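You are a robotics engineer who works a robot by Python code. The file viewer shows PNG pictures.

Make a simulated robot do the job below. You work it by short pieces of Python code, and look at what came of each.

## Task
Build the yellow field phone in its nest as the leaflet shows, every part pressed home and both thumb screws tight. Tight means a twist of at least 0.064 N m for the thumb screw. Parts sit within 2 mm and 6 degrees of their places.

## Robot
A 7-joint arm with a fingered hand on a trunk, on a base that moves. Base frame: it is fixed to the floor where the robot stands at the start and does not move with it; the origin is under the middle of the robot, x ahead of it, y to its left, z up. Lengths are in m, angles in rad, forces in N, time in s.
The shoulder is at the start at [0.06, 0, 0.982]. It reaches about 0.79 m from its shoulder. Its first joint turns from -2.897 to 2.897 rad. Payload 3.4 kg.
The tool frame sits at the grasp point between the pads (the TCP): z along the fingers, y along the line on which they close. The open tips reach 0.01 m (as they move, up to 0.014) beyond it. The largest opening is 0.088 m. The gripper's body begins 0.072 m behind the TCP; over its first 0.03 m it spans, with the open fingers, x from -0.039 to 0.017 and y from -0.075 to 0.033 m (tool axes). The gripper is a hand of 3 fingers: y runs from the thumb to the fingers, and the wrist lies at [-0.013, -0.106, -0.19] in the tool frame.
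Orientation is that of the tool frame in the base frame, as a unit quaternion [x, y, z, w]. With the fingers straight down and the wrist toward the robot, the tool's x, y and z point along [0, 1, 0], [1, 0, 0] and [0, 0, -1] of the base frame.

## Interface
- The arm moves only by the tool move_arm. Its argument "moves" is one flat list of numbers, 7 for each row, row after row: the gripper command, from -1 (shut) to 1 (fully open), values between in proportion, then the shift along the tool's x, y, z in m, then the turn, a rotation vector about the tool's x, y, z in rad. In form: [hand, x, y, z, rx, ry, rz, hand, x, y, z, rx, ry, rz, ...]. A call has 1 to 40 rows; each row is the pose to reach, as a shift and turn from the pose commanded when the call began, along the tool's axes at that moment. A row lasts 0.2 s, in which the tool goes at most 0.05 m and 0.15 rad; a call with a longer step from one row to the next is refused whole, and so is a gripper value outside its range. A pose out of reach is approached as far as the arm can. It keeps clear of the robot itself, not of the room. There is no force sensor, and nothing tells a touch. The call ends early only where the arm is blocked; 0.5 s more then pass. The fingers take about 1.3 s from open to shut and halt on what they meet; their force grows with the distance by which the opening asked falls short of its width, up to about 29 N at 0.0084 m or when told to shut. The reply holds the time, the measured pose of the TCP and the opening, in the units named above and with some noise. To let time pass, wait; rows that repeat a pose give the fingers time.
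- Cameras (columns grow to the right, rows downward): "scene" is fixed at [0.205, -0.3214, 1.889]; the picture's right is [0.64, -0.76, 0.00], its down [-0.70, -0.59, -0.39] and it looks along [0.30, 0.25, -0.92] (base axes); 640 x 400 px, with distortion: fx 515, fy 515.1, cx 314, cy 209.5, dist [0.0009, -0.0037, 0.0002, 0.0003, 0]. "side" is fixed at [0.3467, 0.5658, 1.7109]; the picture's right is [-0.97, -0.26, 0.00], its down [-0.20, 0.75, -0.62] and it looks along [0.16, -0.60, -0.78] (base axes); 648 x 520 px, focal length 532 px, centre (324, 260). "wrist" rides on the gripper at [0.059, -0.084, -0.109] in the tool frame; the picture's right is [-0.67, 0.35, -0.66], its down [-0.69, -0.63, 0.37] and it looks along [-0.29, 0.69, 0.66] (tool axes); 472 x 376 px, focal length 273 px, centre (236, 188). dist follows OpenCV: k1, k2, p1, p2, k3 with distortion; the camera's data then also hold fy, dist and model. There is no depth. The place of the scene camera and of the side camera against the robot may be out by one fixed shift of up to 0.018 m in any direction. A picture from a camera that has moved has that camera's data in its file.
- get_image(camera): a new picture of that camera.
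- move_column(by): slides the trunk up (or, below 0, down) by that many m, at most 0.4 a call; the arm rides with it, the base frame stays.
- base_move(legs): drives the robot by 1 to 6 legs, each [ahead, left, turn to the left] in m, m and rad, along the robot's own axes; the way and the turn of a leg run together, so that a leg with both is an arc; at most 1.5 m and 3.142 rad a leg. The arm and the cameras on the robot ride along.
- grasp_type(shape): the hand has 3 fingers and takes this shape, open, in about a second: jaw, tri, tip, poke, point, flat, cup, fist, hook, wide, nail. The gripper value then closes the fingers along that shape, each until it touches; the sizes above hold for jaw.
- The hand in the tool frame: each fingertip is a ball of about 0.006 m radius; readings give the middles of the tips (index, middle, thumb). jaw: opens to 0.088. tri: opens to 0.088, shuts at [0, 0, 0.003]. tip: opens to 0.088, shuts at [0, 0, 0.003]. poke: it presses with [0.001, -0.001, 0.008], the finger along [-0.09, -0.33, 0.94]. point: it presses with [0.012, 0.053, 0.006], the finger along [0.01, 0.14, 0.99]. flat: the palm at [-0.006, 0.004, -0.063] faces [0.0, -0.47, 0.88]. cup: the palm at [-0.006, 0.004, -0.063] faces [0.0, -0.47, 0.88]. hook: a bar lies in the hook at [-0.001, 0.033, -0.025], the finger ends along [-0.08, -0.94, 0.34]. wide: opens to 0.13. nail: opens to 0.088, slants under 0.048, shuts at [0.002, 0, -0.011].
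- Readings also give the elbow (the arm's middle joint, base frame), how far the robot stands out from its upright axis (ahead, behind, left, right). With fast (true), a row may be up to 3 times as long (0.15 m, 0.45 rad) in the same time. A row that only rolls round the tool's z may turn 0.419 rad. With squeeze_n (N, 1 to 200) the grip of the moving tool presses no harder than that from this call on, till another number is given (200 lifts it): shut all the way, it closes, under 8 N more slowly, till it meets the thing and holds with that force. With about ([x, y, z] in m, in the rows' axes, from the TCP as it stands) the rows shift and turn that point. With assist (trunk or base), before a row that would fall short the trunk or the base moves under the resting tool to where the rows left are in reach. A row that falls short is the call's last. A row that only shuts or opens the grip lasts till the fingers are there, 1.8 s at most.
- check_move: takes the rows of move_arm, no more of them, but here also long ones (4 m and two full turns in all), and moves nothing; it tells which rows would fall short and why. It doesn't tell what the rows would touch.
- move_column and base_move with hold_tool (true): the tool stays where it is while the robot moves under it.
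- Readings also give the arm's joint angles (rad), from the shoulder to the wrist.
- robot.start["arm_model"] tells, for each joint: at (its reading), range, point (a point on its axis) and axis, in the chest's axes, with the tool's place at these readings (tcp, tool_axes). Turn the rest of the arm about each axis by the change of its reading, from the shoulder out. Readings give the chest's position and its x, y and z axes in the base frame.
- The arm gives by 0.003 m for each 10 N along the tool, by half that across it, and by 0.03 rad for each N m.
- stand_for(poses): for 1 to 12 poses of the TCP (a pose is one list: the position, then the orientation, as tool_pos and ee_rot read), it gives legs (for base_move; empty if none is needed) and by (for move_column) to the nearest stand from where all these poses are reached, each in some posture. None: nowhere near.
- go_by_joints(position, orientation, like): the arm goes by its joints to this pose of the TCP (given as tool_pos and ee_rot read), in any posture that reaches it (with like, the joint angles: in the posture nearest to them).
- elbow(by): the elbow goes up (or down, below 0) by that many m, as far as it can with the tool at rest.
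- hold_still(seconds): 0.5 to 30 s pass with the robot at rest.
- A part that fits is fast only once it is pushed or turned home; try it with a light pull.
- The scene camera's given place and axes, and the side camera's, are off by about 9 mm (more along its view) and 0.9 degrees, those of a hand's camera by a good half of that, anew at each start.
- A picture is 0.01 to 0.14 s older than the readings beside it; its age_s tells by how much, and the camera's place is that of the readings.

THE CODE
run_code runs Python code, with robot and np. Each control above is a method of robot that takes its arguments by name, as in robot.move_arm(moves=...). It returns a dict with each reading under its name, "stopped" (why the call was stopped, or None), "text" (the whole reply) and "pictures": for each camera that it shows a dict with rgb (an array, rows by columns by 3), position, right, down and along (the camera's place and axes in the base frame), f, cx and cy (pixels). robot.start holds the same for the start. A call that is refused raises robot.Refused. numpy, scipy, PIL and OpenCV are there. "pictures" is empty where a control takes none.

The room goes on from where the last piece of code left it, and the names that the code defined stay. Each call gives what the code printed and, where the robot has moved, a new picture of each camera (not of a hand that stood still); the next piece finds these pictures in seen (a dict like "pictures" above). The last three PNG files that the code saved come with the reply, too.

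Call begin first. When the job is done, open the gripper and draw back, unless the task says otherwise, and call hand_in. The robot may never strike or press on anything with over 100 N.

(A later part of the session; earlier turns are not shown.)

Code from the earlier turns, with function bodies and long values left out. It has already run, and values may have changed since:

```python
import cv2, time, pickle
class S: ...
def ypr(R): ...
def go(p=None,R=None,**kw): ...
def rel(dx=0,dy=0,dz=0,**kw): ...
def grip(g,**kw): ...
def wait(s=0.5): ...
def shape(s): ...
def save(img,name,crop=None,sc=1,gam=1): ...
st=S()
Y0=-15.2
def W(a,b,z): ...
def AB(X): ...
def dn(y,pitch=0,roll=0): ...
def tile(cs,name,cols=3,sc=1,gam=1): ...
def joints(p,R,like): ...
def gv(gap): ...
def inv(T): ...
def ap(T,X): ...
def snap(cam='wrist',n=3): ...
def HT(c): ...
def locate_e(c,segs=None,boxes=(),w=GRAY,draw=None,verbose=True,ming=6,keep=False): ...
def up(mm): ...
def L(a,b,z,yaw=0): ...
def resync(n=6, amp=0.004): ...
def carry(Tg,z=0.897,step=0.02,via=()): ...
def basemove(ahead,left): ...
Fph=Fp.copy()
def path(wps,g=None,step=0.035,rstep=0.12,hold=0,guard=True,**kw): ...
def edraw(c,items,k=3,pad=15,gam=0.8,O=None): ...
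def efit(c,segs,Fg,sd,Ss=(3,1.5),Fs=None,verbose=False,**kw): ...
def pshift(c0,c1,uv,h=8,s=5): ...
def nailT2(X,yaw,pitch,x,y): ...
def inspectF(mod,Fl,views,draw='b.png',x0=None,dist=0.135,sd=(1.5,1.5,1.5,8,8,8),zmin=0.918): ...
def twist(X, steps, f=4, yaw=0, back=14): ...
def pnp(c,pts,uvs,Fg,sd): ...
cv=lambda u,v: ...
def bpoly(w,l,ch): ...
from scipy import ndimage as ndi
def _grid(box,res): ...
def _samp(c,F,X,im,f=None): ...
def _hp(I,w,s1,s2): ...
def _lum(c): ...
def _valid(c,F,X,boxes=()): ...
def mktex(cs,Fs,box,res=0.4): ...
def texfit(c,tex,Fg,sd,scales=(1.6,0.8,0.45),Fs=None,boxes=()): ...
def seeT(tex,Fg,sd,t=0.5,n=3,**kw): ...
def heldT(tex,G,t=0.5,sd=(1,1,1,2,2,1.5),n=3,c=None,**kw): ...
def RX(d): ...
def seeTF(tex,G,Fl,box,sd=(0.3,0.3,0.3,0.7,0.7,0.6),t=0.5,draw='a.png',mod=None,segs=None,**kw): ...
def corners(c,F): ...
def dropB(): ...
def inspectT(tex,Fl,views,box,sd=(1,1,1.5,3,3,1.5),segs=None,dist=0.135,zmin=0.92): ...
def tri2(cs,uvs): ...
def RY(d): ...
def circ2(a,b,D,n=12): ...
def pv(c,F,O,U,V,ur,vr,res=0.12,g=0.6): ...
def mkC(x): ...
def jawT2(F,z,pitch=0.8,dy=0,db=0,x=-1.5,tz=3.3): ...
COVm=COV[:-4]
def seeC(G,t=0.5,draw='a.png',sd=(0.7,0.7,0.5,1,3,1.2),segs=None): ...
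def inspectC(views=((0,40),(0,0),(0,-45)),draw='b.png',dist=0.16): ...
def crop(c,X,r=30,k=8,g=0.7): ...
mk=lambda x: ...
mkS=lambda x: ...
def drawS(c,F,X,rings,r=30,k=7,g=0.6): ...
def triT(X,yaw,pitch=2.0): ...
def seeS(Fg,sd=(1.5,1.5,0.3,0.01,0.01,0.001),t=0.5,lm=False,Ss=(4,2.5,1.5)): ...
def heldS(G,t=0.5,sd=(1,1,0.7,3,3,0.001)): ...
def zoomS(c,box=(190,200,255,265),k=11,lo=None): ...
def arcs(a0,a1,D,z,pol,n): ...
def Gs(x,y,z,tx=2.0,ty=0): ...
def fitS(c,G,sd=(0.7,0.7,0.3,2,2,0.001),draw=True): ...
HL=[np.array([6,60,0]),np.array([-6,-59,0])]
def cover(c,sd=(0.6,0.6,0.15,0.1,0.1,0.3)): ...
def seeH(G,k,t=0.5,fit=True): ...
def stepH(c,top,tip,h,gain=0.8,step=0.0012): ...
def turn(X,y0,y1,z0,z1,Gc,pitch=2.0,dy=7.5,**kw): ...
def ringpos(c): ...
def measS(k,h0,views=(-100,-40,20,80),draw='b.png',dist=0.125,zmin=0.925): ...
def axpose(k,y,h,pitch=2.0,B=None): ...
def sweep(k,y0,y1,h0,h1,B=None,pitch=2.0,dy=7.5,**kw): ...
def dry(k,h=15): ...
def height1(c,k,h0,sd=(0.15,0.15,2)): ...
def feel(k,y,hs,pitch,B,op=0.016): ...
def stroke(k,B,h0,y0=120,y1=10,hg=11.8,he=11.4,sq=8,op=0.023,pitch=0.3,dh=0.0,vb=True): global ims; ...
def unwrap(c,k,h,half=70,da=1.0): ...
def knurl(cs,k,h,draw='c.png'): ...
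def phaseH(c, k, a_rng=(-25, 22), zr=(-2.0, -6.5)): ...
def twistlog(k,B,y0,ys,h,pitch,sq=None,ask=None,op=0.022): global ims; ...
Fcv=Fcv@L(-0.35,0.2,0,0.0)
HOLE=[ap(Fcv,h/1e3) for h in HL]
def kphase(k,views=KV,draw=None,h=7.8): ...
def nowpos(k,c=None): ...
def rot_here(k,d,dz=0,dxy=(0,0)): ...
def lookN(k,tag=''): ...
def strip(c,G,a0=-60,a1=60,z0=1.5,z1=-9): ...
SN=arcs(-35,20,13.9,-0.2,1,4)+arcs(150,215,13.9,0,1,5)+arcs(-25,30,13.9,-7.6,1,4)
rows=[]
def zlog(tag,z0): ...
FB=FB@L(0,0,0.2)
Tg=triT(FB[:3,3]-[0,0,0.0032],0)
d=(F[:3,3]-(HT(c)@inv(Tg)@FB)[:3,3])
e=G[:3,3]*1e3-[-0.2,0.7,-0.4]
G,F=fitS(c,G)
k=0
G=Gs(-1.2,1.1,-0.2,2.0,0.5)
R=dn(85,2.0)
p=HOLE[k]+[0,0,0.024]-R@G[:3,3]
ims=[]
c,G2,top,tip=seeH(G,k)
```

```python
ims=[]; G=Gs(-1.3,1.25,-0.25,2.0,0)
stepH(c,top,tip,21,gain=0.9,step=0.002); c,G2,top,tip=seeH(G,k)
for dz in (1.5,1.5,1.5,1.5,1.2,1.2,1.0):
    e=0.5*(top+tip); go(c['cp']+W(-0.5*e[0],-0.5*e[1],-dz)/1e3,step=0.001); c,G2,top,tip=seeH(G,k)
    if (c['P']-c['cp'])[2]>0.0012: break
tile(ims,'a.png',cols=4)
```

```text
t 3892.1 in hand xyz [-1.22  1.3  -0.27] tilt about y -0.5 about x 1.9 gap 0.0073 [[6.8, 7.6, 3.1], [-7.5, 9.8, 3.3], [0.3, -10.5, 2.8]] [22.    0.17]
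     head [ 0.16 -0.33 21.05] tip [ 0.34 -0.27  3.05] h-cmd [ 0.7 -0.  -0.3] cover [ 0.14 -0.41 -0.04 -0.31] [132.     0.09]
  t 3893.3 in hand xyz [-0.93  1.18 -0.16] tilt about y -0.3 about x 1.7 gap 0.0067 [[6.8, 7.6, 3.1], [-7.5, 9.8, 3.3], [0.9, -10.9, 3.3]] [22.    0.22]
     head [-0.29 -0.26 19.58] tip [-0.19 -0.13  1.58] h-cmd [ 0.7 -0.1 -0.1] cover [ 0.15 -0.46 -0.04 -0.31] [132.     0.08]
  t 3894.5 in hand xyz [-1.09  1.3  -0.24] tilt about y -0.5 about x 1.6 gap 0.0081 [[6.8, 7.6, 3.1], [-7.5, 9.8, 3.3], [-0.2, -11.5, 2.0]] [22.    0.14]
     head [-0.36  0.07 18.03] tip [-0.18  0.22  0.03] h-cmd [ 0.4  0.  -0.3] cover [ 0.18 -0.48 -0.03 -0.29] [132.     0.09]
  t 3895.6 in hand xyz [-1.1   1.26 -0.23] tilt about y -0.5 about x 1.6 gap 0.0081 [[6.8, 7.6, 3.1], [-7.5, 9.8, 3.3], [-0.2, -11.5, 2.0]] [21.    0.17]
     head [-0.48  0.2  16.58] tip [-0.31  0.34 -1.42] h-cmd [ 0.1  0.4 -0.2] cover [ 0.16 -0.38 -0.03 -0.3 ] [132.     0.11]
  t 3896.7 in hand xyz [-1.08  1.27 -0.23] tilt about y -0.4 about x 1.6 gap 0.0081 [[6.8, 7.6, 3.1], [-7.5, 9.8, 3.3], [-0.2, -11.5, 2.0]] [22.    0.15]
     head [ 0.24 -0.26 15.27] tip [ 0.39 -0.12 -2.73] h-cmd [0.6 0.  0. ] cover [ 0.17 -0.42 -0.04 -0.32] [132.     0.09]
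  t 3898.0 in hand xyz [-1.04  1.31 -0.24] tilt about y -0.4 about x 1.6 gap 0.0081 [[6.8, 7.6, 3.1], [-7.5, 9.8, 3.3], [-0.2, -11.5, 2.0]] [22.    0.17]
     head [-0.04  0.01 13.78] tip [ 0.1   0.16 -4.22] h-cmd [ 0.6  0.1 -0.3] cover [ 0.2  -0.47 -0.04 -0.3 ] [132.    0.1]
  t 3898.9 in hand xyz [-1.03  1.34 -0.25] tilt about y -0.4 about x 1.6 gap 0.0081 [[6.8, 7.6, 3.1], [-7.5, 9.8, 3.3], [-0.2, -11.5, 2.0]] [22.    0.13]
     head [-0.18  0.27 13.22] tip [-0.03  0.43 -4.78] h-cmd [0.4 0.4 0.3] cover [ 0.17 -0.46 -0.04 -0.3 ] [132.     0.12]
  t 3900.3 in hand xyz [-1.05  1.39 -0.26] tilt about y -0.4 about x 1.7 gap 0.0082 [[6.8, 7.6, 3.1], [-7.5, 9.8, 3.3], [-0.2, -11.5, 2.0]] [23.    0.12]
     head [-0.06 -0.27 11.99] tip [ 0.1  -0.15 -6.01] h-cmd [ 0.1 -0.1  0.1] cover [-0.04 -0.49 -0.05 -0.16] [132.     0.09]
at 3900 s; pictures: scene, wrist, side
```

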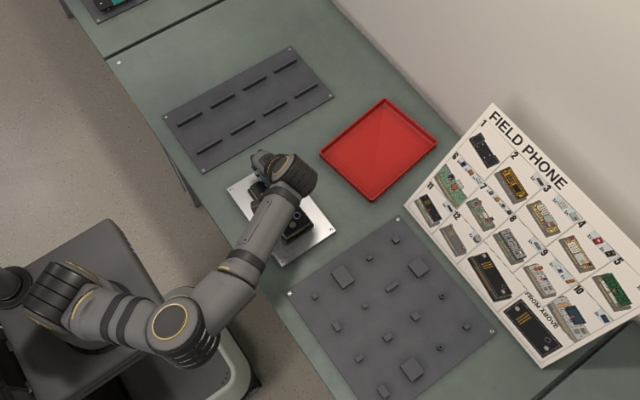

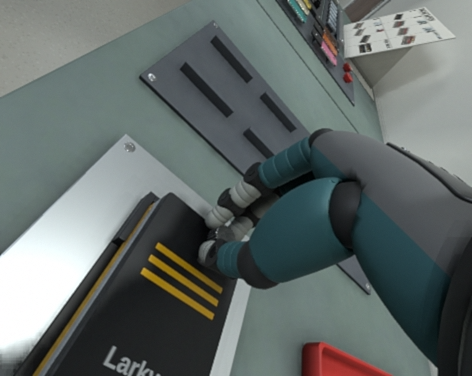

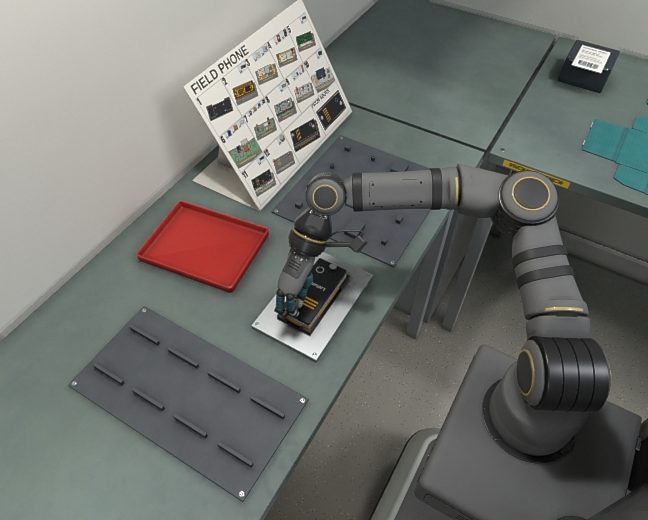

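```python
go(c['cp']+W(0,0.1,-0.7)/1e3,step=0.001); c,G2,top,tip=seeH(G,k)
grip(gv(0.023),squeeze_n=200); rel(dz=0.006,step=0.003); rel(dz=0.018,step=0.008); st.ph_top=0.907
go(np.r_[st.p[:2],0.99]); go(np.r_[(W(560,190,0)/1e3)[:2],0.99],dn(30)); joints(st.p,dn(0),[0,0.3,0,1.8,0,0.6,0]); resync()
cs,x=measS(0,10.5,views=(-70,-10,50,100),zmin=0.92)
```

```text
t 3901.3 in hand xyz [-1.22  1.49 -0.36] tilt about y 0.4 about x 1.8 gap 0.0084 [[6.8, 7.6, 3.1], [-7.5, 9.8, 3.3], [-0.2, -11.5, 2.0]] [22.   0.1]
     head [-0.1  -0.22 11.88] tip [-0.2  -0.12 -6.12] h-cmd [-0.1 -0.2  0.5] cover [-0.03 -0.52 -0.06 -0.14] [132.    0.1]
 t 3912.0 p [0.5903 0.0369 0.9904] ypr [-14.95   0.16   0.02] err mm [0.1 0.4 0.4] rot mrad [-3.  0. -4.] gap 0.0228 stop None
[-0.112, 0.234, -0.079, 1.707, -0.01, 0.553, 0.045] [0.1499 0.1682 1.2586]
resync [-0.53  0.15  0.37] [-1.7 -1.9  3.7]
  screw 0 ab [ 0.02 -0.15] height 10.85 tilt [-0.5 -1.5] n [32, 32, 21, 18] cover [ 0.14 -0.41 -0.06]
at 3931 s; pictures: scene, wrist, side, b.png
```

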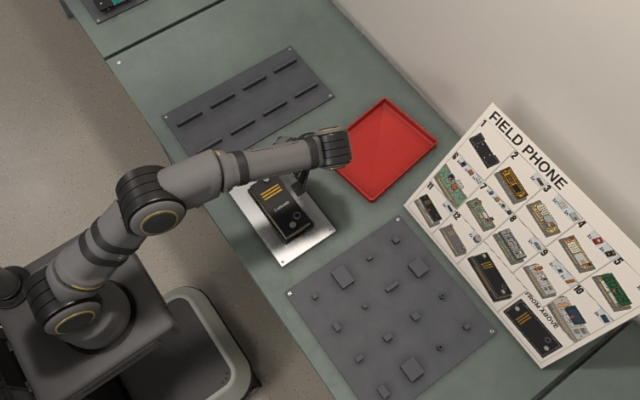

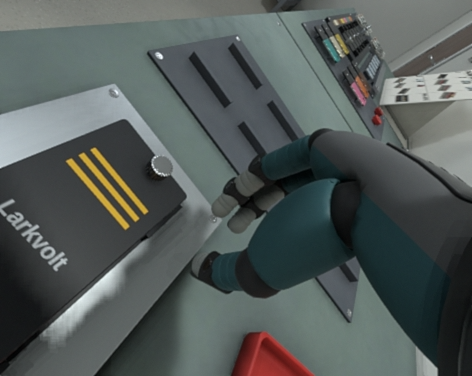

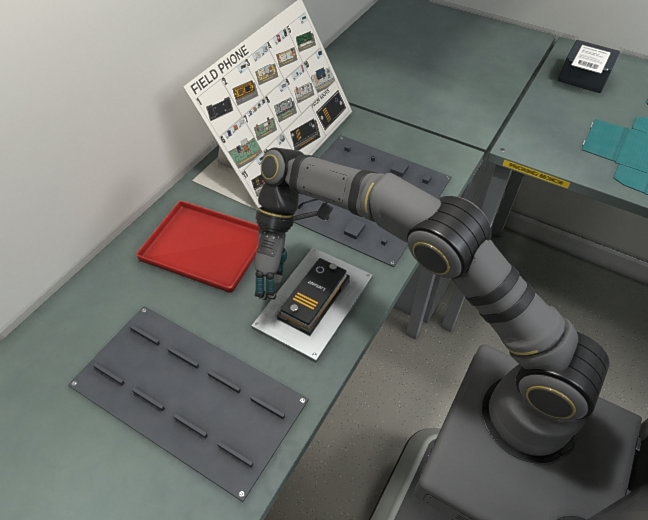

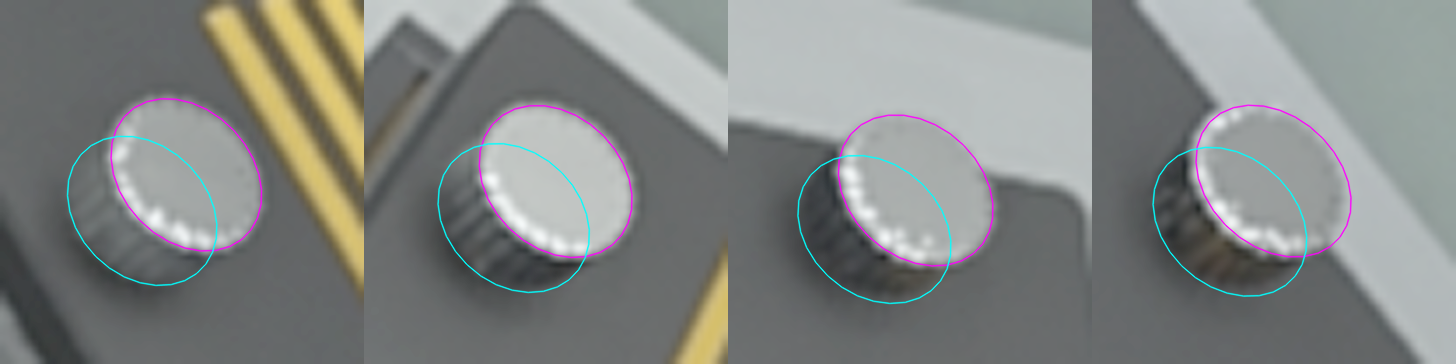

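```python
Fcv=Fcv@L(0.1,-0.4,0,-0.08); HOLE=[ap(Fcv,h/1e3) for h in HL]
Gc=np.array([-0.3,0.6,0])/1e3; YS=[120,80,40,10]
B0=dry(0); B0[:,2]=0.5*B0[:,2]+0.5*B0[:,2].mean()
ims=[]; h=10.85
for i in range(3): h=stroke(0,B0,h,hg=12.3,he=11.5)
tile(ims,'a.png',cols=3)
```

```text
120 [ 0.11  1.01 -0.77] vs read [ 0.  -0.1 -1.2] [0.033, 0.738, -0.112, 1.234, 0.602, 1.628, -2.334]
80 [-0.03 -0.38 -0.61] vs read [ 0.9 -0.9 -0.5] [0.04, 0.475, -0.168, 1.663, 0.838, 1.183, -1.984]
40 [ 0.31 -0.1  -1.06] vs read [-0.  -1.1 -0.1] [-0.061, 0.225, -0.199, 2.021, 0.99, 0.642, -1.559]
10 [-0.65  0.15 -0.04] vs read [-0.3 -0.2  0.3] [-0.33, 0.113, -0.314, 2.164, 0.562, 0.23, -0.651]
   hand [ 0.4 -0.8 11.8] [[6.9, 7.0, 3.0], [-8.5, 10.0, 2.9], [0.8, -10.9, 2.6]]
   hand [ 0.   0.5 11.5] [[6.9, 7.0, 3.0], [-7.4, 9.6, 2.7], [-1.0, -10.8, 2.3]]
  t 3956.3 height 11.10 [0.01 0.03] [18.   0.1] cover [ 0.22 -0.1  -0.17]
   hand [-0.1 -0.8 12.1] [[7.4, 7.3, 2.9], [-7.9, 9.5, 2.9], [0.3, -11.1, 2.5]]
   hand [ 0.3  0.2 11.5] [[7.4, 7.3, 2.9], [-7.9, 9.5, 2.9], [0.3, -11.1, 2.5]]
  t 3970.8 height 10.89 [0.01 0.04] [18.    0.12] cover [ 0.35 -0.05 -0.19]
   hand [-0.6 -0.9 12.3] [[7.4, 6.6, 2.8], [-7.7, 9.1, 4.6], [0.0, -11.1, 2.4]]
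   hand [-0.3  0.  12. ] [[7.8, 5.7, 2.8], [-6.8, 9.0, 4.2], [0.0, -11.1, 2.4]]
  t 3985.2 height 10.55 [-0.  0.] [20.    0.13] cover [-0.08 -0.24  0.04]
at 3985 s; pictures: scene, wrist, side, a.png
```

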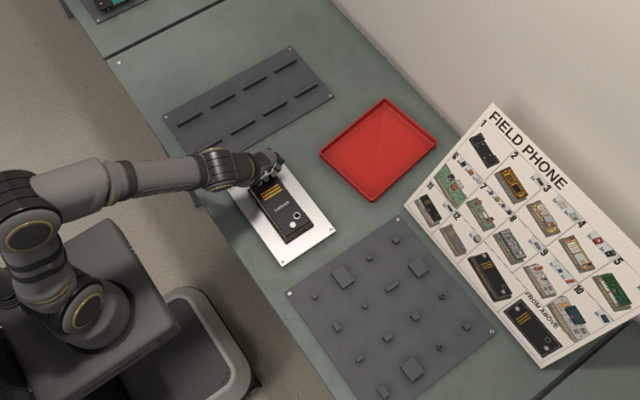

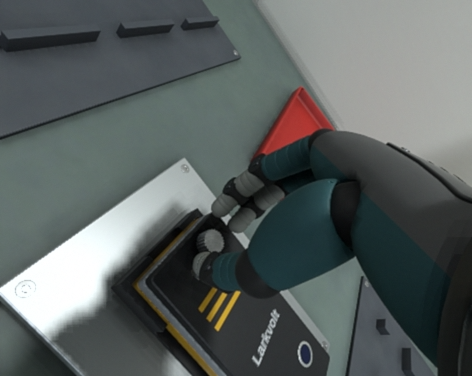

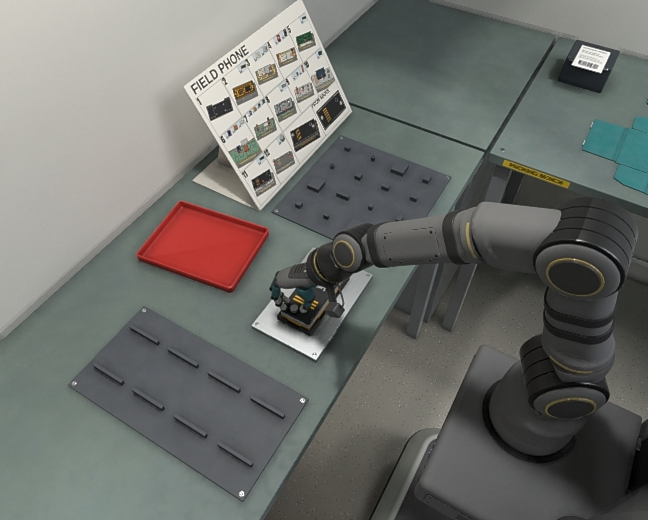

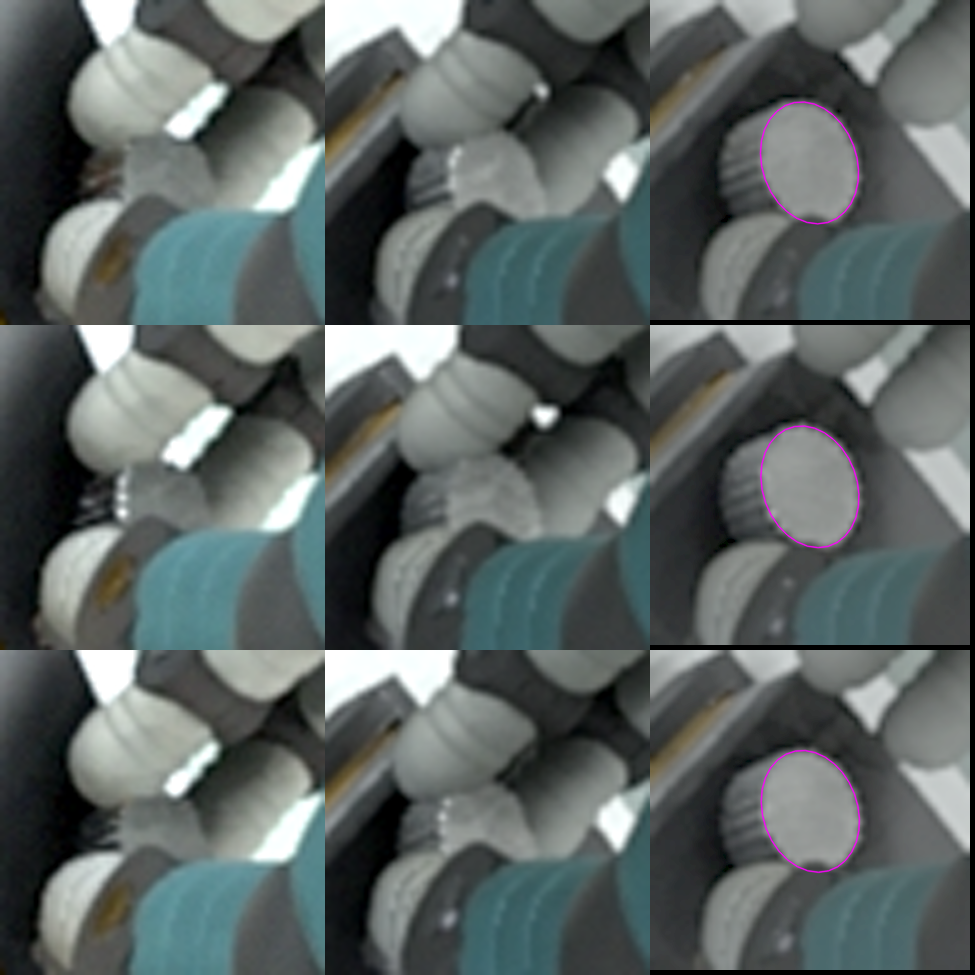

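```python
ims=[]
for i in range(7): h=stroke(0,B0,h,hg=12.0,he=11.4,vb=False)
tile(ims[-6:],'a.png',cols=3)
```

```text
t 3999.5 height 10.27 [0.04 0.13] [19.    0.12] cover [ 0.73 -0.22  0.01]
  t 4014.5 height 10.27 [0.02 0.05] [16.    0.11] cover [ 0.57 -0.18 -0.04]
  t 4029.2 height 9.78 [0.01 0.05] [17.   0.2] cover [-0.01 -0.12 -0.09]
  t 4043.5 height 9.57 [0.   0.02] [19.    0.14] cover [-0.2   0.01 -0.03]
  t 4058.1 height 9.31 [0.01 0.05] [18.    0.14] cover [-0.05 -0.25  0.02]
  t 4072.7 height 9.16 [0.   0.02] [18.    0.08] cover [-0.11 -0.19 -0.03]
  t 4087.5 height 9.12 [-0.   -0.01] [17.    0.09] cover [-0.09 -0.23  0.06]
at 4088 s; pictures: scene, wrist, side, a.png
```

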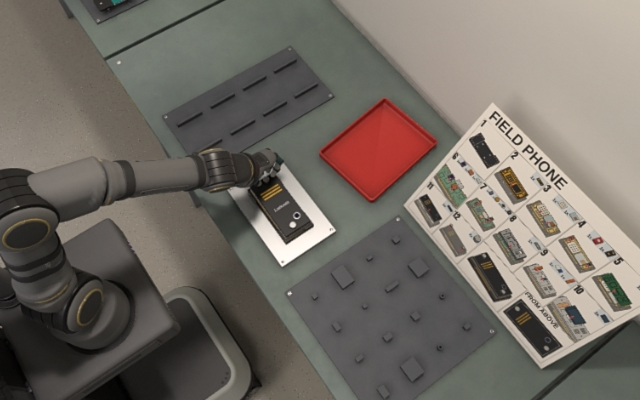

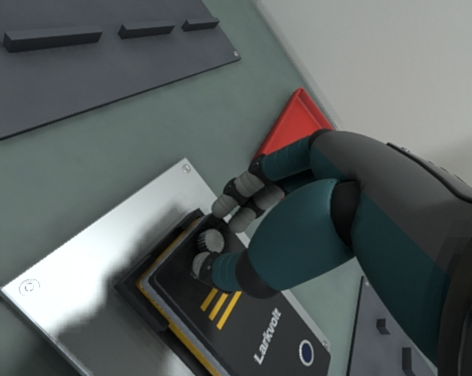

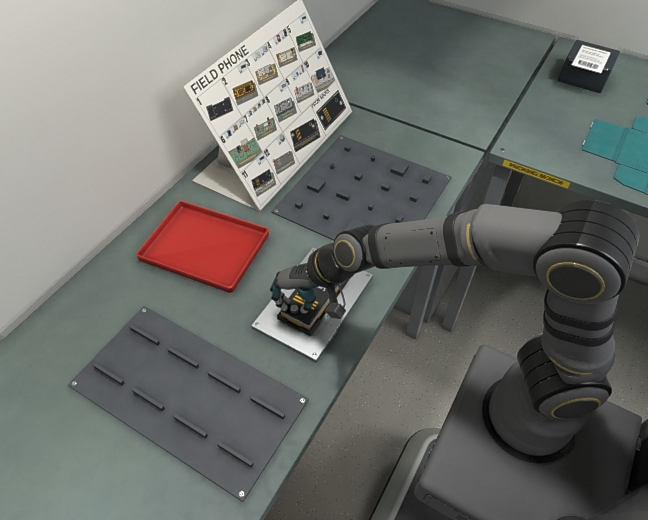

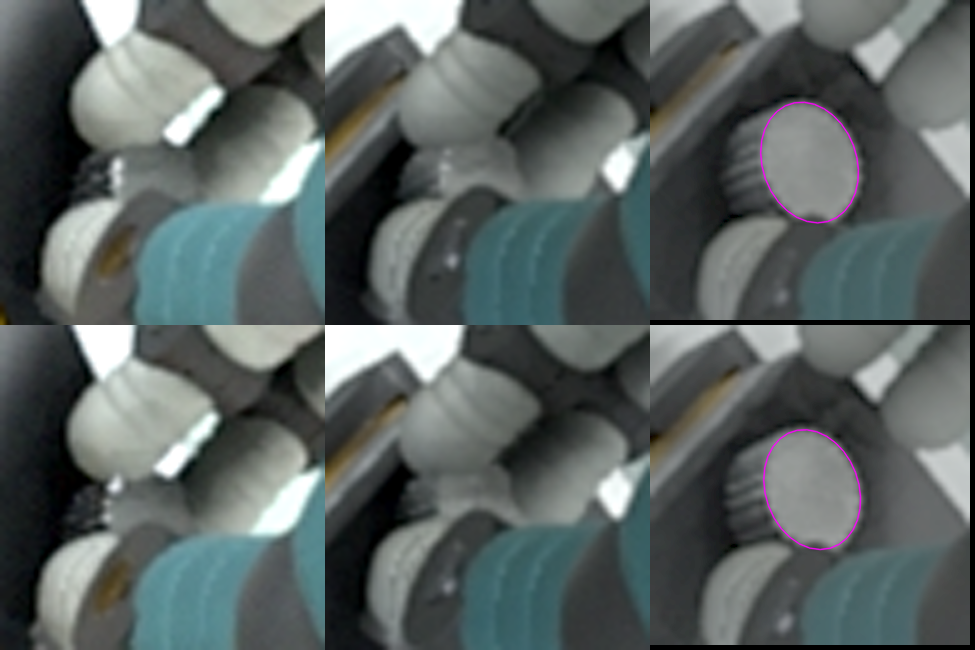

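```python
ims=[]
for i in range(3): h=stroke(0,B0,h,hg=11.7,he=11.1,vb=True)
go(st.p+[0,0,0.008],step=0.008); cs,x=measS(0,8.1,views=(100,50,-10,-70),zmin=0.918,dist=0.11)
```

```text
hand [-1.5 -1.  12.4] [[7.0, 6.2, 3.2], [-7.4, 9.8, 4.4], [0.9, -10.1, 3.4]]
   hand [-0.9  3.4 11.6] [[7.0, 5.8, 3.1], [-7.4, 9.8, 4.4], [0.9, -10.1, 3.4]]
  t 4102.3 height 8.75 [0.   0.02] [19.    0.16] cover [-0.16 -0.14 -0.  ]
   hand [-1.6 -1.6 13. ] [[6.5, 6.5, 2.9], [-8.2, 9.7, 2.6], [0.2, -11.0, 2.8]]
   hand [-1.1  1.1 11.7] [[7.7, 6.5, 2.7], [-7.4, 9.8, 2.4], [0.3, -10.2, 2.6]]
  t 4117.1 height 8.65 [0.02 0.05] [19.    0.08] cover [ 0.07 -0.3   0.02]
   hand [-1.8 -0.8 11.7] [[6.8, 5.4, 2.8], [-8.0, 10.3, 3.2], [0.3, -10.6, 2.7]]
   hand [-1.4  1.7 11.5] [[6.8, 5.4, 2.8], [-7.2, 10.5, 3.2], [0.3, -9.3, 2.1]]
  t 4131.7 height 8.48 [0.02 0.04] [17.    0.05] cover [-0.13 -0.07  0.05]
  screw 0 ab [ 0.05 -0.14] height 8.00 tilt [-0.7 -1.5] n [20, 24, 32, 32] cover [-0.02 -0.2   0.06]
at 4146 s; pictures: scene, wrist, side, b.png
```

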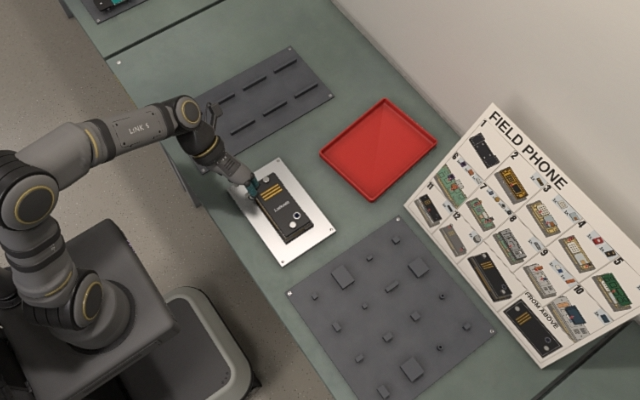

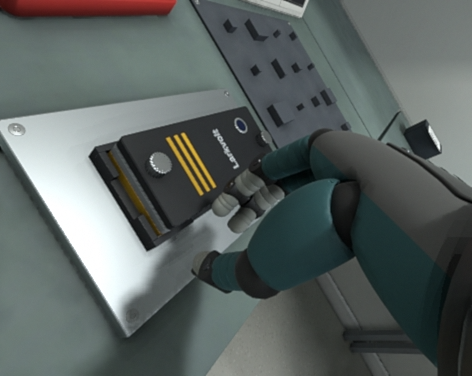

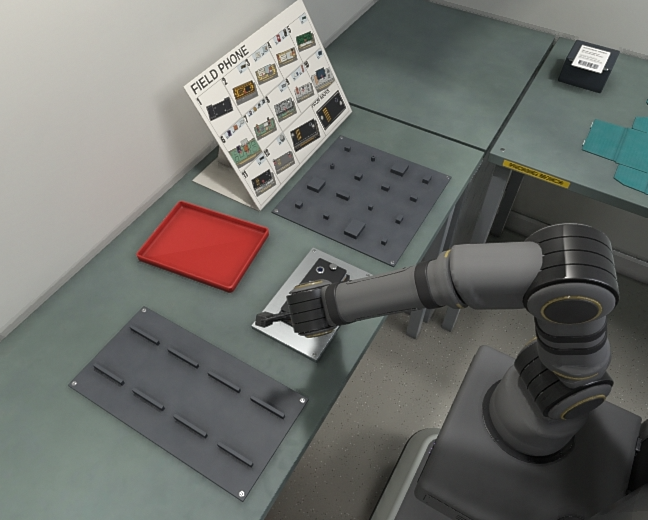

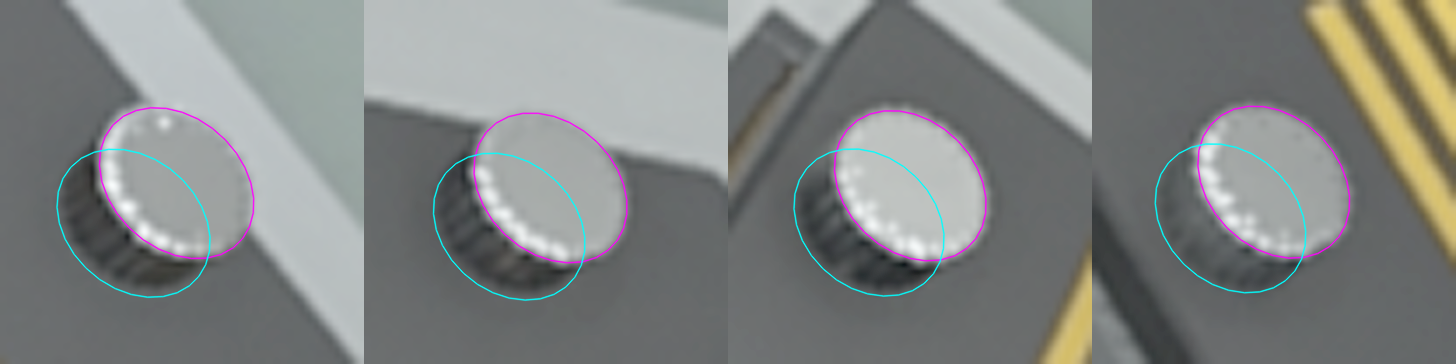

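```python
Gc=np.array([2.4,-1.0,-3.55])/1e3
def handphase(c,Gn):
    F=efit(dict(c,mask=np.zeros_like(c['mask'])),SN,HT(c)@Gn,(0.6,0.6,0.25,0.01,0.01,0.001),Ss=(2,1.5),ming=1.2,sp=0.8); G_=inv(HT(c))@F
    A,zz,I=strip(c,G_,-10,65); m=(A>8)&(A<52); s=I[(zz<-2)&(zz>-6.5)].mean(0); s=(s-ndi.gaussian_filter1d(s,12))[m]; Z=np.sum(s*np.hanning(m.sum())*np.exp(-24j*np.radians(A[m])))
    row=cv2.resize(cv2.cvtColor(np.clip(128+700*(I-ndi.gaussian_filter(I,12)),0,255).astype(np.uint8),cv2.COLOR_GRAY2RGB),None,fx=3,fy=0.45)
    return -np.degrees(np.angle(Z))/24%15,abs(Z),G_,row
def nailon(k,y0,hc=-0.4):
    if st.last['shape']!='nail': go(np.r_[st.p[:2],max(st.p[2],0.925)]); shape('nail')
    grip(gv(0.021),squeeze_n=200)
    q_,R=axpose(k,y0,20,2.5); go(np.r_[st.p[:2],max(st.p[2],q_[2])],step=0.006); path([(q_,R)]); go(*axpose(k,y0,10,2.5),step=0.005); c,e=nowpos(k)
    go(st.p+W(-0.9*e[0],-0.9*e[1],2.5-e[2])/1e3,step=0.003); c,e=nowpos(k); b=(c['P']-c['cp'])[2]*1e3
    go(st.p+W(-0.6*e[0],-0.6*e[1],hc-0.8-e[2])/1e3,step=0.001); c,e=nowpos(k); return c,e
def nailtw(k,n,sq,step=5):
    global ims,rows
    grip(-1,squeeze_n=sq); Gn=Gs(2.4,-1.0,-11.7,2.5,0); cum=0; pp=None; log=[]
    for i in range(n+1):
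        if i: rot_here(k,-step)
        wait(0.5); c=snap(n=3); locate_e(c,boxes=[(Fph,62,140,0,st.ph_h)],verbose=False); ph,am,G_,row=handphase(c,Gn); rows.append(row)
        if pp is not None: d=(ph-pp-step/2+7.5)%15-7.5+step/2; cum+=d
        pp=ph; e=AB(c['P']+c['Rt']@Gc-HOLE[k])*1e3; log.append(cum)
        print('  %4d slip %5.1f (ph %4.1f amp %.2f)'%(-step*i,cum,ph,am),'head',(G_[:3,3]*1e3).round(1),'hand',e.round(1),'gap',st.last['finger_gap'],(c['tips'][[0,2]]*1e3).round(1).tolist())
        if i%4==0: ims.append(zoomS(c,box=(195,185,265,270),k=4))
        if st.last['finger_gap']<0.004: print('pinch lost'); break
    return log
def nailoff(): grip(gv(0.021),squeeze_n=200); go(st.p+[0,0,0.005],step=0.0025); go(st.p+[0,0,0.016],step=0.008)
ims=[]; rows=[]
c,e=nailon(0,115); lg=nailtw(0,20,15); nailoff()
tile(ims,'a.png',cols=6); tile(rows,'c.png',cols=1)
```

```text
Traceback (most recent call last):
  File "code393", line 10, in nailon
    q_,R=axpose(k,y0,20,2.5); go(np.r_[st.p[:2],max(st.p[2],q_[2])],step=0.006); path([(q_,R)]); go(*axpose(k,y0,10,2.5),step=0.005); c,e=nowpos(k)
                                                                                 ~~~~^^^^^^^^^^
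  File "code154", line 14, in path
    return send(rows,g,**kw)
  File "code64", line 8, in send
    r=_send(rows[:n],g[:n] if hasattr(g,'__len__') else g,**kw); rows=rows[n:]
  File "code65", line 6, in _send
    r=_send2(rows,g,**kw)
RuntimeError: would fall short: row 18, 19, 20, 21, 22 (row 18: joint 6, 7 at its end (1 is at the shoulder); short by 0.004 m and 0.14 rad; another posture of the arm reaches the last pose; with assist the robot looks for a place from which the rows are in reach)
at 4150 s; pictures: scene, wrist, side
```

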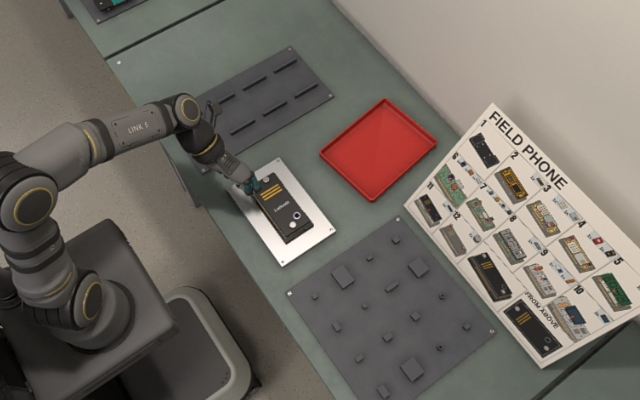

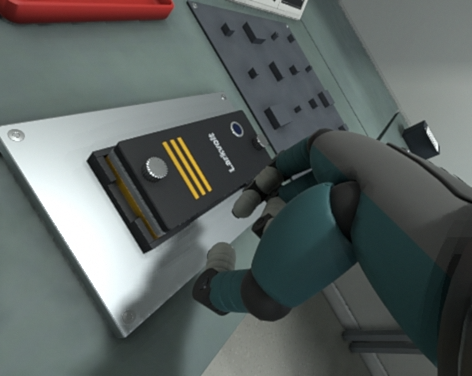

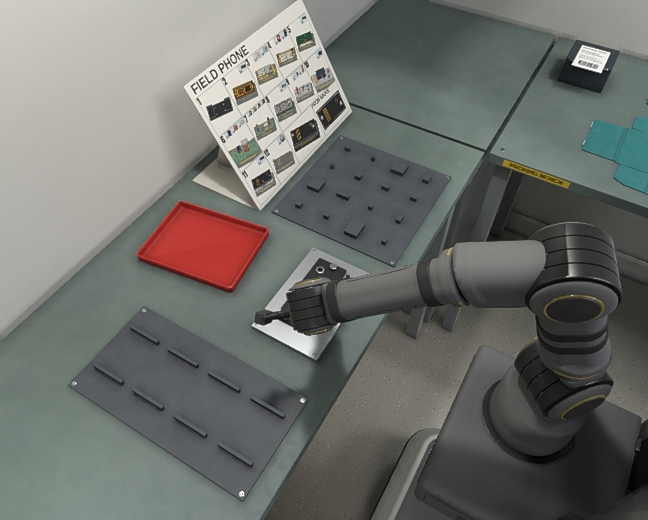

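```python
go(np.r_[HOLE[0][:2],0.925],dn(20))
ims=[]; rows=[]
c,e=nailon(0,115); lg=nailtw(0,20,15); nailoff()
tile(ims,'a.png',cols=6); tile(rows,'c.png',cols=1)
```

```text
hand [-1.1  1.1  9.2] tips [[-7.6, 16.8, 18.1], [7.0, -13.5, 16.8]] [[1.6, 16.3, -11.6], [1.3, -17.3, -11.9]] gap 0.0219 h-cmd [-1.6  1.  -0.9]
  hand [-0.9 -0.6  3. ] tips [[-7.4, 15.1, 11.9], [7.2, -15.2, 10.6]] [[1.6, 16.3, -11.6], [1.3, -17.3, -11.9]] gap 0.0219 h-cmd [-2.2 -0.1 -0.3]
  hand [ 0.8 -0.1  0.2] tips [[-5.6, 15.6, 9.0], [9.0, -14.6, 7.8]] [[1.6, 16.3, -11.6], [1.3, -17.3, -11.9]] gap 0.0213 h-cmd [-1.6  0.   1. ]
     0 slip   0.0 (ph 13.2 amp 2.12) head [  3.3  -0.9 -11.6] hand [ 0.9  0.1 -0.4] gap 0.0097 [[2.7, 9.5, -11.5], [1.9, -12.1, -11.7]]
    -5 slip   8.5 (ph  6.7 amp 3.02) head [  3.2  -0.7 -11.7] hand [ 0.5 -0.  -0.7] gap 0.0097 [[4.2, 9.8, -10.8], [0.4, -11.0, -12.7]]
   -10 slip  15.2 (ph 13.4 amp 2.27) head [  2.9  -1.3 -11.6] hand [ 1.   0.4 -1. ] gap 0.0096 [[4.2, 9.8, -10.8], [1.9, -12.0, -12.1]]
efit: nothing
   -15 slip  23.0 (ph  6.2 amp 2.04) head [  2.4  -1.  -11.7] hand [ 1.5  0.  -0.6] gap 0.0093 [[4.2, 9.8, -10.8], [1.9, -12.0, -12.1]]
   -20 slip  26.0 (ph  9.2 amp 1.92) head [  3.   -1.5 -11.6] hand [ 1.4 -0.3 -0.5] gap 0.0093 [[4.2, 9.8, -10.8], [1.9, -12.0, -12.1]]
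efit: nothing
   -25 slip  31.1 (ph 14.4 amp 3.16) head [  2.4  -1.  -11.7] hand [ 1.7 -0.3 -0.5] gap 0.01 [[4.2, 9.8, -10.8], [3.5, -11.3, -12.3]]
   -30 slip  37.0 (ph  5.2 amp 1.85) head [  2.7  -0.8 -11.7] hand [ 1.7 -0.4 -0.6] gap 0.0099 [[4.2, 9.8, -10.8], [3.5, -11.3, -12.3]]
efit: nothing
   -35 slip  37.2 (ph  5.4 amp 0.72) head [  2.4  -1.  -11.7] hand [ 1.5 -0.8 -0.6] gap 0.01 [[4.2, 9.8, -10.8], [3.5, -11.3, -12.3]]
   -40 slip  45.8 (ph 14.0 amp 3.14) head [  2.9  -1.5 -11.6] hand [ 1.2 -1.2 -0.4] gap 0.0099 [[4.2, 9.8, -10.8], [3.5, -11.3, -12.3]]
   -45 slip  45.4 (ph 13.6 amp 1.72) head [  3.5  -0.5 -11.7] hand [ 0.6 -1.3 -0. ] gap 0.0095 [[4.2, 9.8, -10.8], [3.5, -11.3, -12.3]]
   -50 slip  49.7 (ph  2.9 amp 2.17) head [  3.2  -0.4 -11.7] hand [ 0.6 -0.7 -0.9] gap 0.0095 [[4.2, 9.8, -10.8], [3.5, -11.3, -12.3]]
   -55 slip  52.0 (ph  5.2 amp 2.22) head [  3.2  -0.3 -11.7] hand [ 0.3 -1.4  0.3] gap 0.0095 [[4.2, 9.8, -10.8], [3.5, -11.3, -12.3]]
   -60 slip  53.1 (ph  6.3 amp 2.68) head [  3.1  -0.5 -11.7] hand [ 0.6 -0.9 -0.3] gap 0.0095 [[4.2, 9.8, -10.8], [3.5, -11.3, -12.3]]
   -65 slip  61.5 (ph 14.8 amp 2.10) head [  2.9  -0.3 -11.8] hand [-0.  -0.8 -0.2] gap 0.0095 [[4.3, 9.4, -11.7], [3.2, -12.1, -12.1]]
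   -70 slip  64.4 (ph  2.6 amp 1.70) head [  2.7  -0.2 -11.8] hand [-0.2 -0.8 -0.2] gap 0.0096 [[4.3, 9.4, -11.7], [3.2, -12.1, -11.8]]
   -75 slip  72.3 (ph 10.5 amp 1.43) head [  2.3  -0.4 -11.8] hand [-0.7 -0.6  0.2] gap 0.0096 [[4.3, 9.4, -11.7], [3.2, -12.1, -11.8]]
   -80 slip  76.6 (ph 14.8 amp 1.68) head [  2.6  -0.2 -11.8] hand [-0.1 -0.4 -0.3] gap 0.0096 [[4.4, 8.1, -10.7], [3.2, -12.1, -11.8]]
   -85 slip  74.6 (ph 12.8 amp 0.31) head [  2.2  -0.7 -11.8] hand [-0.   0.  -0.2] gap 0.0096 [[4.4, 8.1, -10.7], [4.3, -11.6, -11.9]]
   -90 slip  72.4 (ph 10.7 amp 3.16) head [  2.3  -0.3 -11.8] hand [ 0.2 -0.1 -0.7] gap 0.0096 [[4.4, 8.1, -10.7], [2.8, -13.5, -11.8]]
   -95 slip  75.2 (ph 13.4 amp 2.98) head [  2.6  -0.1 -11.8] hand [ 0.3 -0.6 -0.8] gap 0.0097 [[4.4, 8.1, -10.7], [3.1, -12.0, -12.5]]
  -100 slip  79.6 (ph  2.8 amp 2.38) head [  2.7  -0.4 -11.8] hand [ 0.4 -0.6 -1. ] gap 0.0097 [[4.4, 8.1, -10.7], [3.1, -12.0, -12.5]]
at 4195 s; pictures: scene, wrist, side, a.png, c.png
```

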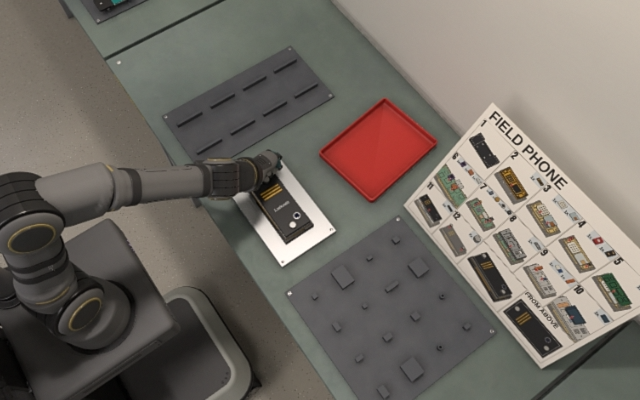

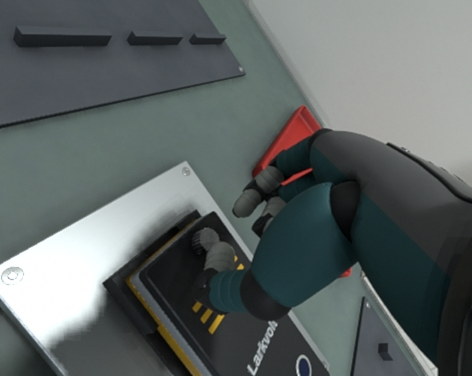

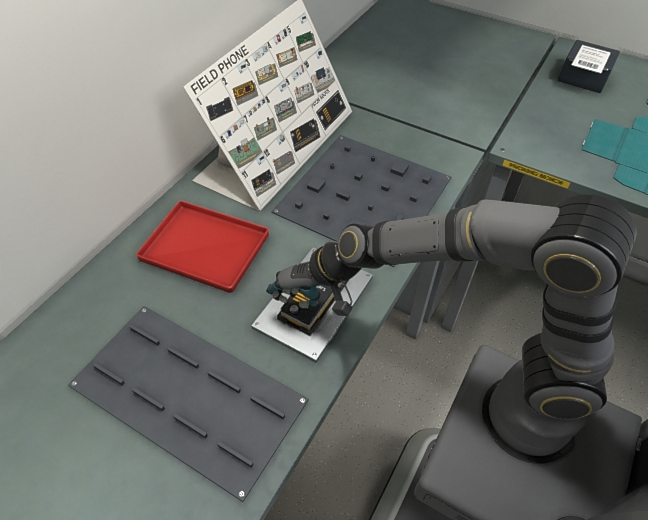

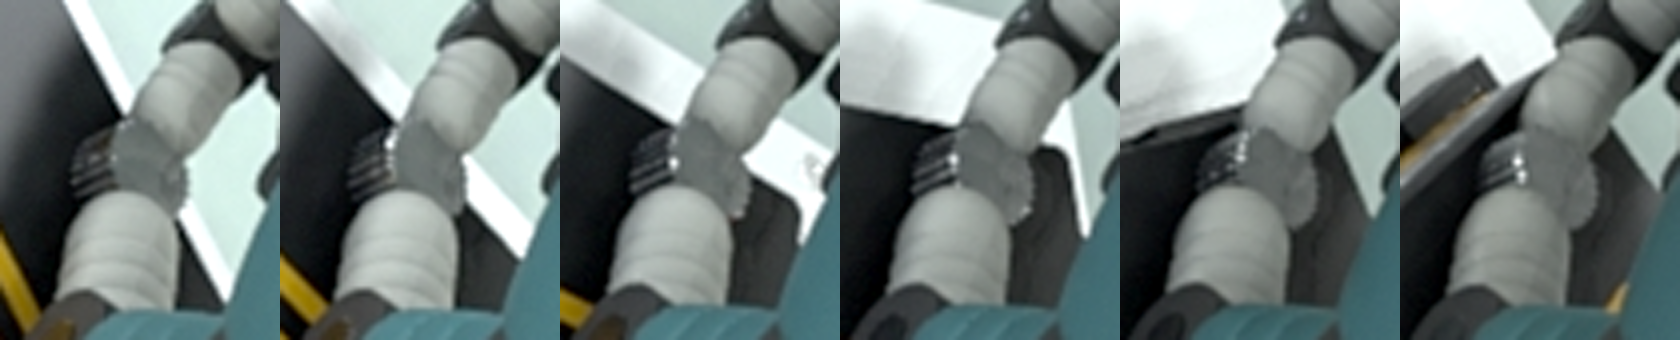

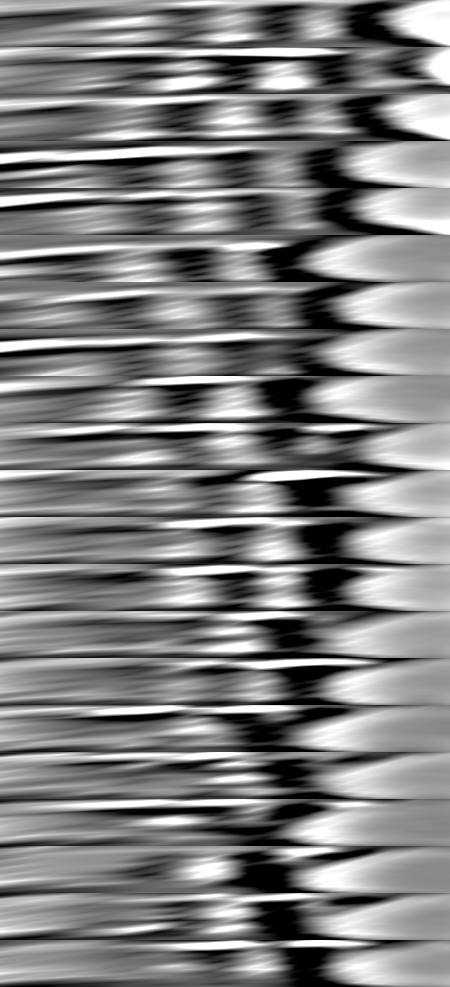

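```python
def state(k,views=(50,10,-30,-70),h=7.9,draw=None):
    yc=ypr(st.R)[0]-Y0
    if abs(yc-views[0])>abs(yc-views[-1]): views=views[::-1]; rev=True
    else: rev=False
    go(np.r_[st.p[:2],max(st.p[2],0.919)],step=0.008)
    cs,x=measS(k,h,views=views,zmin=0.918,dist=0.11,draw=draw)
    if rev: cs=cs[::-1]
    o=knurl(cs,k,h,None); Z=np.sum(o[:,1]*np.exp(2j*np.pi*o[:,0]/15)); print('  phase %.1f  strength %.1f of %.1f'%(np.angle(Z)/2/np.pi*15%15,abs(Z),o[:,1].sum())); return o
oB=state(0,views=(100,50,-10,-70))
oB=state(0,views=(100,50,-10,-70))
```

```text
screw 0 ab [-0.05 -0.14] height 8.02 tilt [ 0.2 -1.4] n [20, 24, 32, 32] cover [ 0.06 -0.06  0.02]
  knurl phase [(5.3, 1.1), (5.7, 0.8), (3.8, 1.5), (3.2, 0.5)]
  phase 4.5  strength 3.7 of 4.0
  screw 0 ab [ 0.03 -0.11] height 7.99 tilt [-0.8 -1.3] n [32, 32, 24, 21] cover [ 0.12 -0.21  0.01]
  knurl phase [(7.2, 1.1), (5.9, 0.9), (4.7, 1.3), (3.1, 0.4)]
  phase 5.6  strength 3.1 of 3.7
at 4220 s; pictures: scene, wrist, side
```

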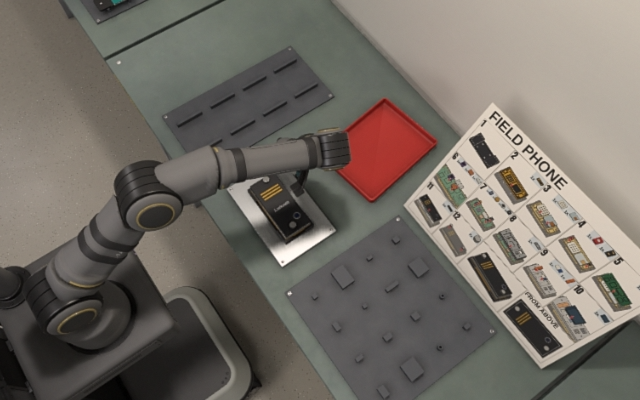

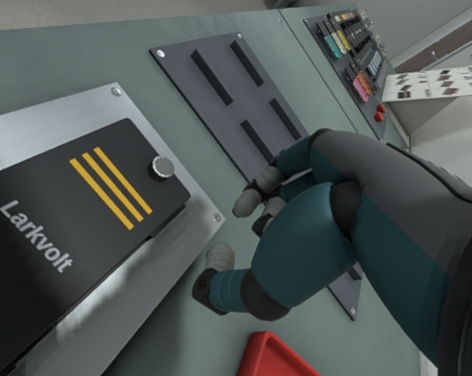

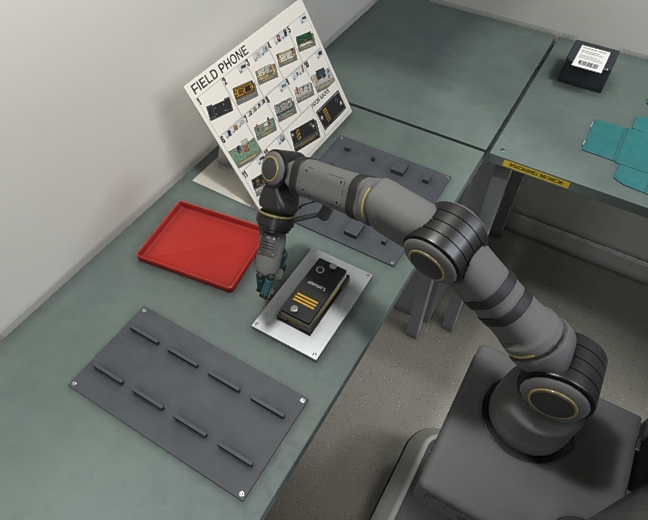

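```python
Gc=np.array([2.4,-1.0,-3.55])/1e3
ims=[];rows=[]
c,e=nailon(0,110)
log=nailtw(0,16,200)
nailoff()
tile(ims,'a.png',cols=5)
o=state(0,views=(100,50,-10,-70))
```

```text
hand [-2.   1.5  9.7] tips [[-7.1, 18.1, 18.1], [4.1, -13.8, 17.2]] [[1.5, 16.7, -11.2], [1.9, -17.1, -11.8]] gap 0.022 h-cmd [-2.2  1.2 -0.4]
  hand [-0.   1.   1.1] tips [[-5.1, 17.6, 9.5], [6.1, -14.3, 8.6]] [[1.5, 16.7, -11.2], [1.9, -17.1, -11.8]] gap 0.022 h-cmd [-2.5  2.5 -1.9]
  hand [ 0.4 -0.5  0.3] tips [[-4.7, 16.2, 8.7], [6.4, -15.7, 7.9]] [[1.5, 16.7, -11.2], [1.9, -17.1, -11.8]] gap 0.022 h-cmd [-1.3  1.5 -0.3]
     0 slip   0.0 (ph  0.1 amp 1.92) head [  3.4  -0.5 -11.7] hand [ 0.6 -0.1  0.4] gap 0.0075 [[1.9, 10.3, -10.2], [2.3, -11.4, -11.6]]
    -5 slip   4.3 (ph  4.4 amp 1.82) head [  3.   -0.8 -11.7] hand [ 0.1 -0.2  0.4] gap 0.0078 [[1.9, 10.3, -10.2], [1.6, -12.4, -11.7]]
   -10 slip   7.9 (ph  8.0 amp 2.20) head [  2.5  -1.1 -11.7] hand [ 0.  -0.8  0.9] gap 0.0073 [[1.9, 10.3, -10.2], [0.2, -11.8, -11.5]]
   -15 slip  12.3 (ph 12.4 amp 2.10) head [  2.   -1.2 -11.7] hand [-0.4 -0.6  0.8] gap 0.007 [[1.9, 10.3, -10.2], [-1.1, -10.7, -12.0]]
   -20 slip  13.5 (ph 13.6 amp 2.16) head [  2.4  -1.  -11.7] hand [-0.  -0.7  0.7] gap 0.0069 [[1.9, 10.3, -10.2], [-0.1, -10.8, -12.6]]
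   -25 slip  14.5 (ph 14.6 amp 1.93) head [  2.8  -0.7 -11.7] hand [ 0.3 -0.6  0.8] gap 0.0068 [[2.8, 9.9, -9.9], [-0.1, -10.8, -12.6]]
   -30 slip  18.2 (ph  3.3 amp 2.25) head [  3.3  -0.8 -11.6] hand [ 0.2 -1.2  0.8] gap 0.0065 [[2.8, 9.9, -9.9], [-0.1, -10.8, -12.6]]
efit: nothing
   -35 slip  23.9 (ph  9.0 amp 1.76) head [  2.4  -1.  -11.7] hand [ 0.6 -1.3  0.7] gap 0.0064 [[2.2, 9.4, -10.7], [-0.1, -10.8, -12.6]]
   -40 slip  26.4 (ph 11.5 amp 1.74) head [  2.2  -1.2 -11.7] hand [ 1.7 -2.3  1.1] gap 0.0066 [[2.2, 9.4, -10.7], [1.8, -11.2, -11.8]]
efit: nothing
   -45 slip  34.4 (ph  4.5 amp 1.80) head [  2.4  -1.  -11.7] hand [ 1.5 -2.1  0.8] gap 0.0066 [[2.2, 9.4, -10.7], [1.8, -11.2, -11.8]]
   -50 slip  38.5 (ph  8.6 amp 1.18) head [  2.3  -1.3 -11.7] hand [ 1.8 -2.   0.7] gap 0.0066 [[2.5, 9.3, -10.8], [2.7, -10.6, -12.2]]
   -55 slip  40.7 (ph 10.8 amp 0.41) head [  2.3  -1.3 -11.7] hand [ 2.  -2.1  0.9] gap 0.0062 [[2.5, 9.3, -10.8], [2.7, -10.6, -12.2]]
   -60 slip  45.1 (ph  0.2 amp 0.86) head [  2.3  -1.5 -11.7] hand [ 1.7 -2.6  1.4] gap 0.0062 [[2.5, 9.3, -10.8], [1.0, -11.5, -12.2]]
   -65 slip  41.6 (ph 11.7 amp 1.33) head [  1.9  -1.2 -11.7] hand [ 2.1 -3.4  1.4] gap 0.0061 [[3.3, 9.5, -9.8], [1.0, -11.5, -12.2]]
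   -70 slip  50.3 (ph  5.4 amp 1.43) head [  2.8  -1.1 -11.7] hand [ 1.8 -4.   1.8] gap 0.0064 [[3.3, 9.5, -9.8], [1.4, -9.8, -11.8]]
efit: nothing
   -75 slip  53.2 (ph  8.4 amp 1.45) head [  2.4  -1.  -11.7] hand [ 1.6 -3.8  1.2] gap 0.0058 [[3.3, 9.5, -9.8], [1.4, -9.8, -11.8]]
efit: nothing
   -80 slip  61.7 (ph  1.8 amp 1.33) head [  2.4  -1.  -11.7] hand [ 1.9 -5.4  1.1] gap 0.0053 [[3.3, 9.5, -9.8], [2.5, -9.8, -11.9]]
  screw 0 ab [-0.05 -0.1 ] height 7.96 tilt [-0.1 -1.7] n [21, 24, 32, 32] cover [-0.09  0.57  0.07]
  knurl phase [(12.4, 0.9), (12.7, 1.4), (11.1, 1.3), (9.4, 0.5)]
  phase 11.8  strength 3.7 of 4.2
at 4268 s; pictures: scene, wrist, side, a.png
```

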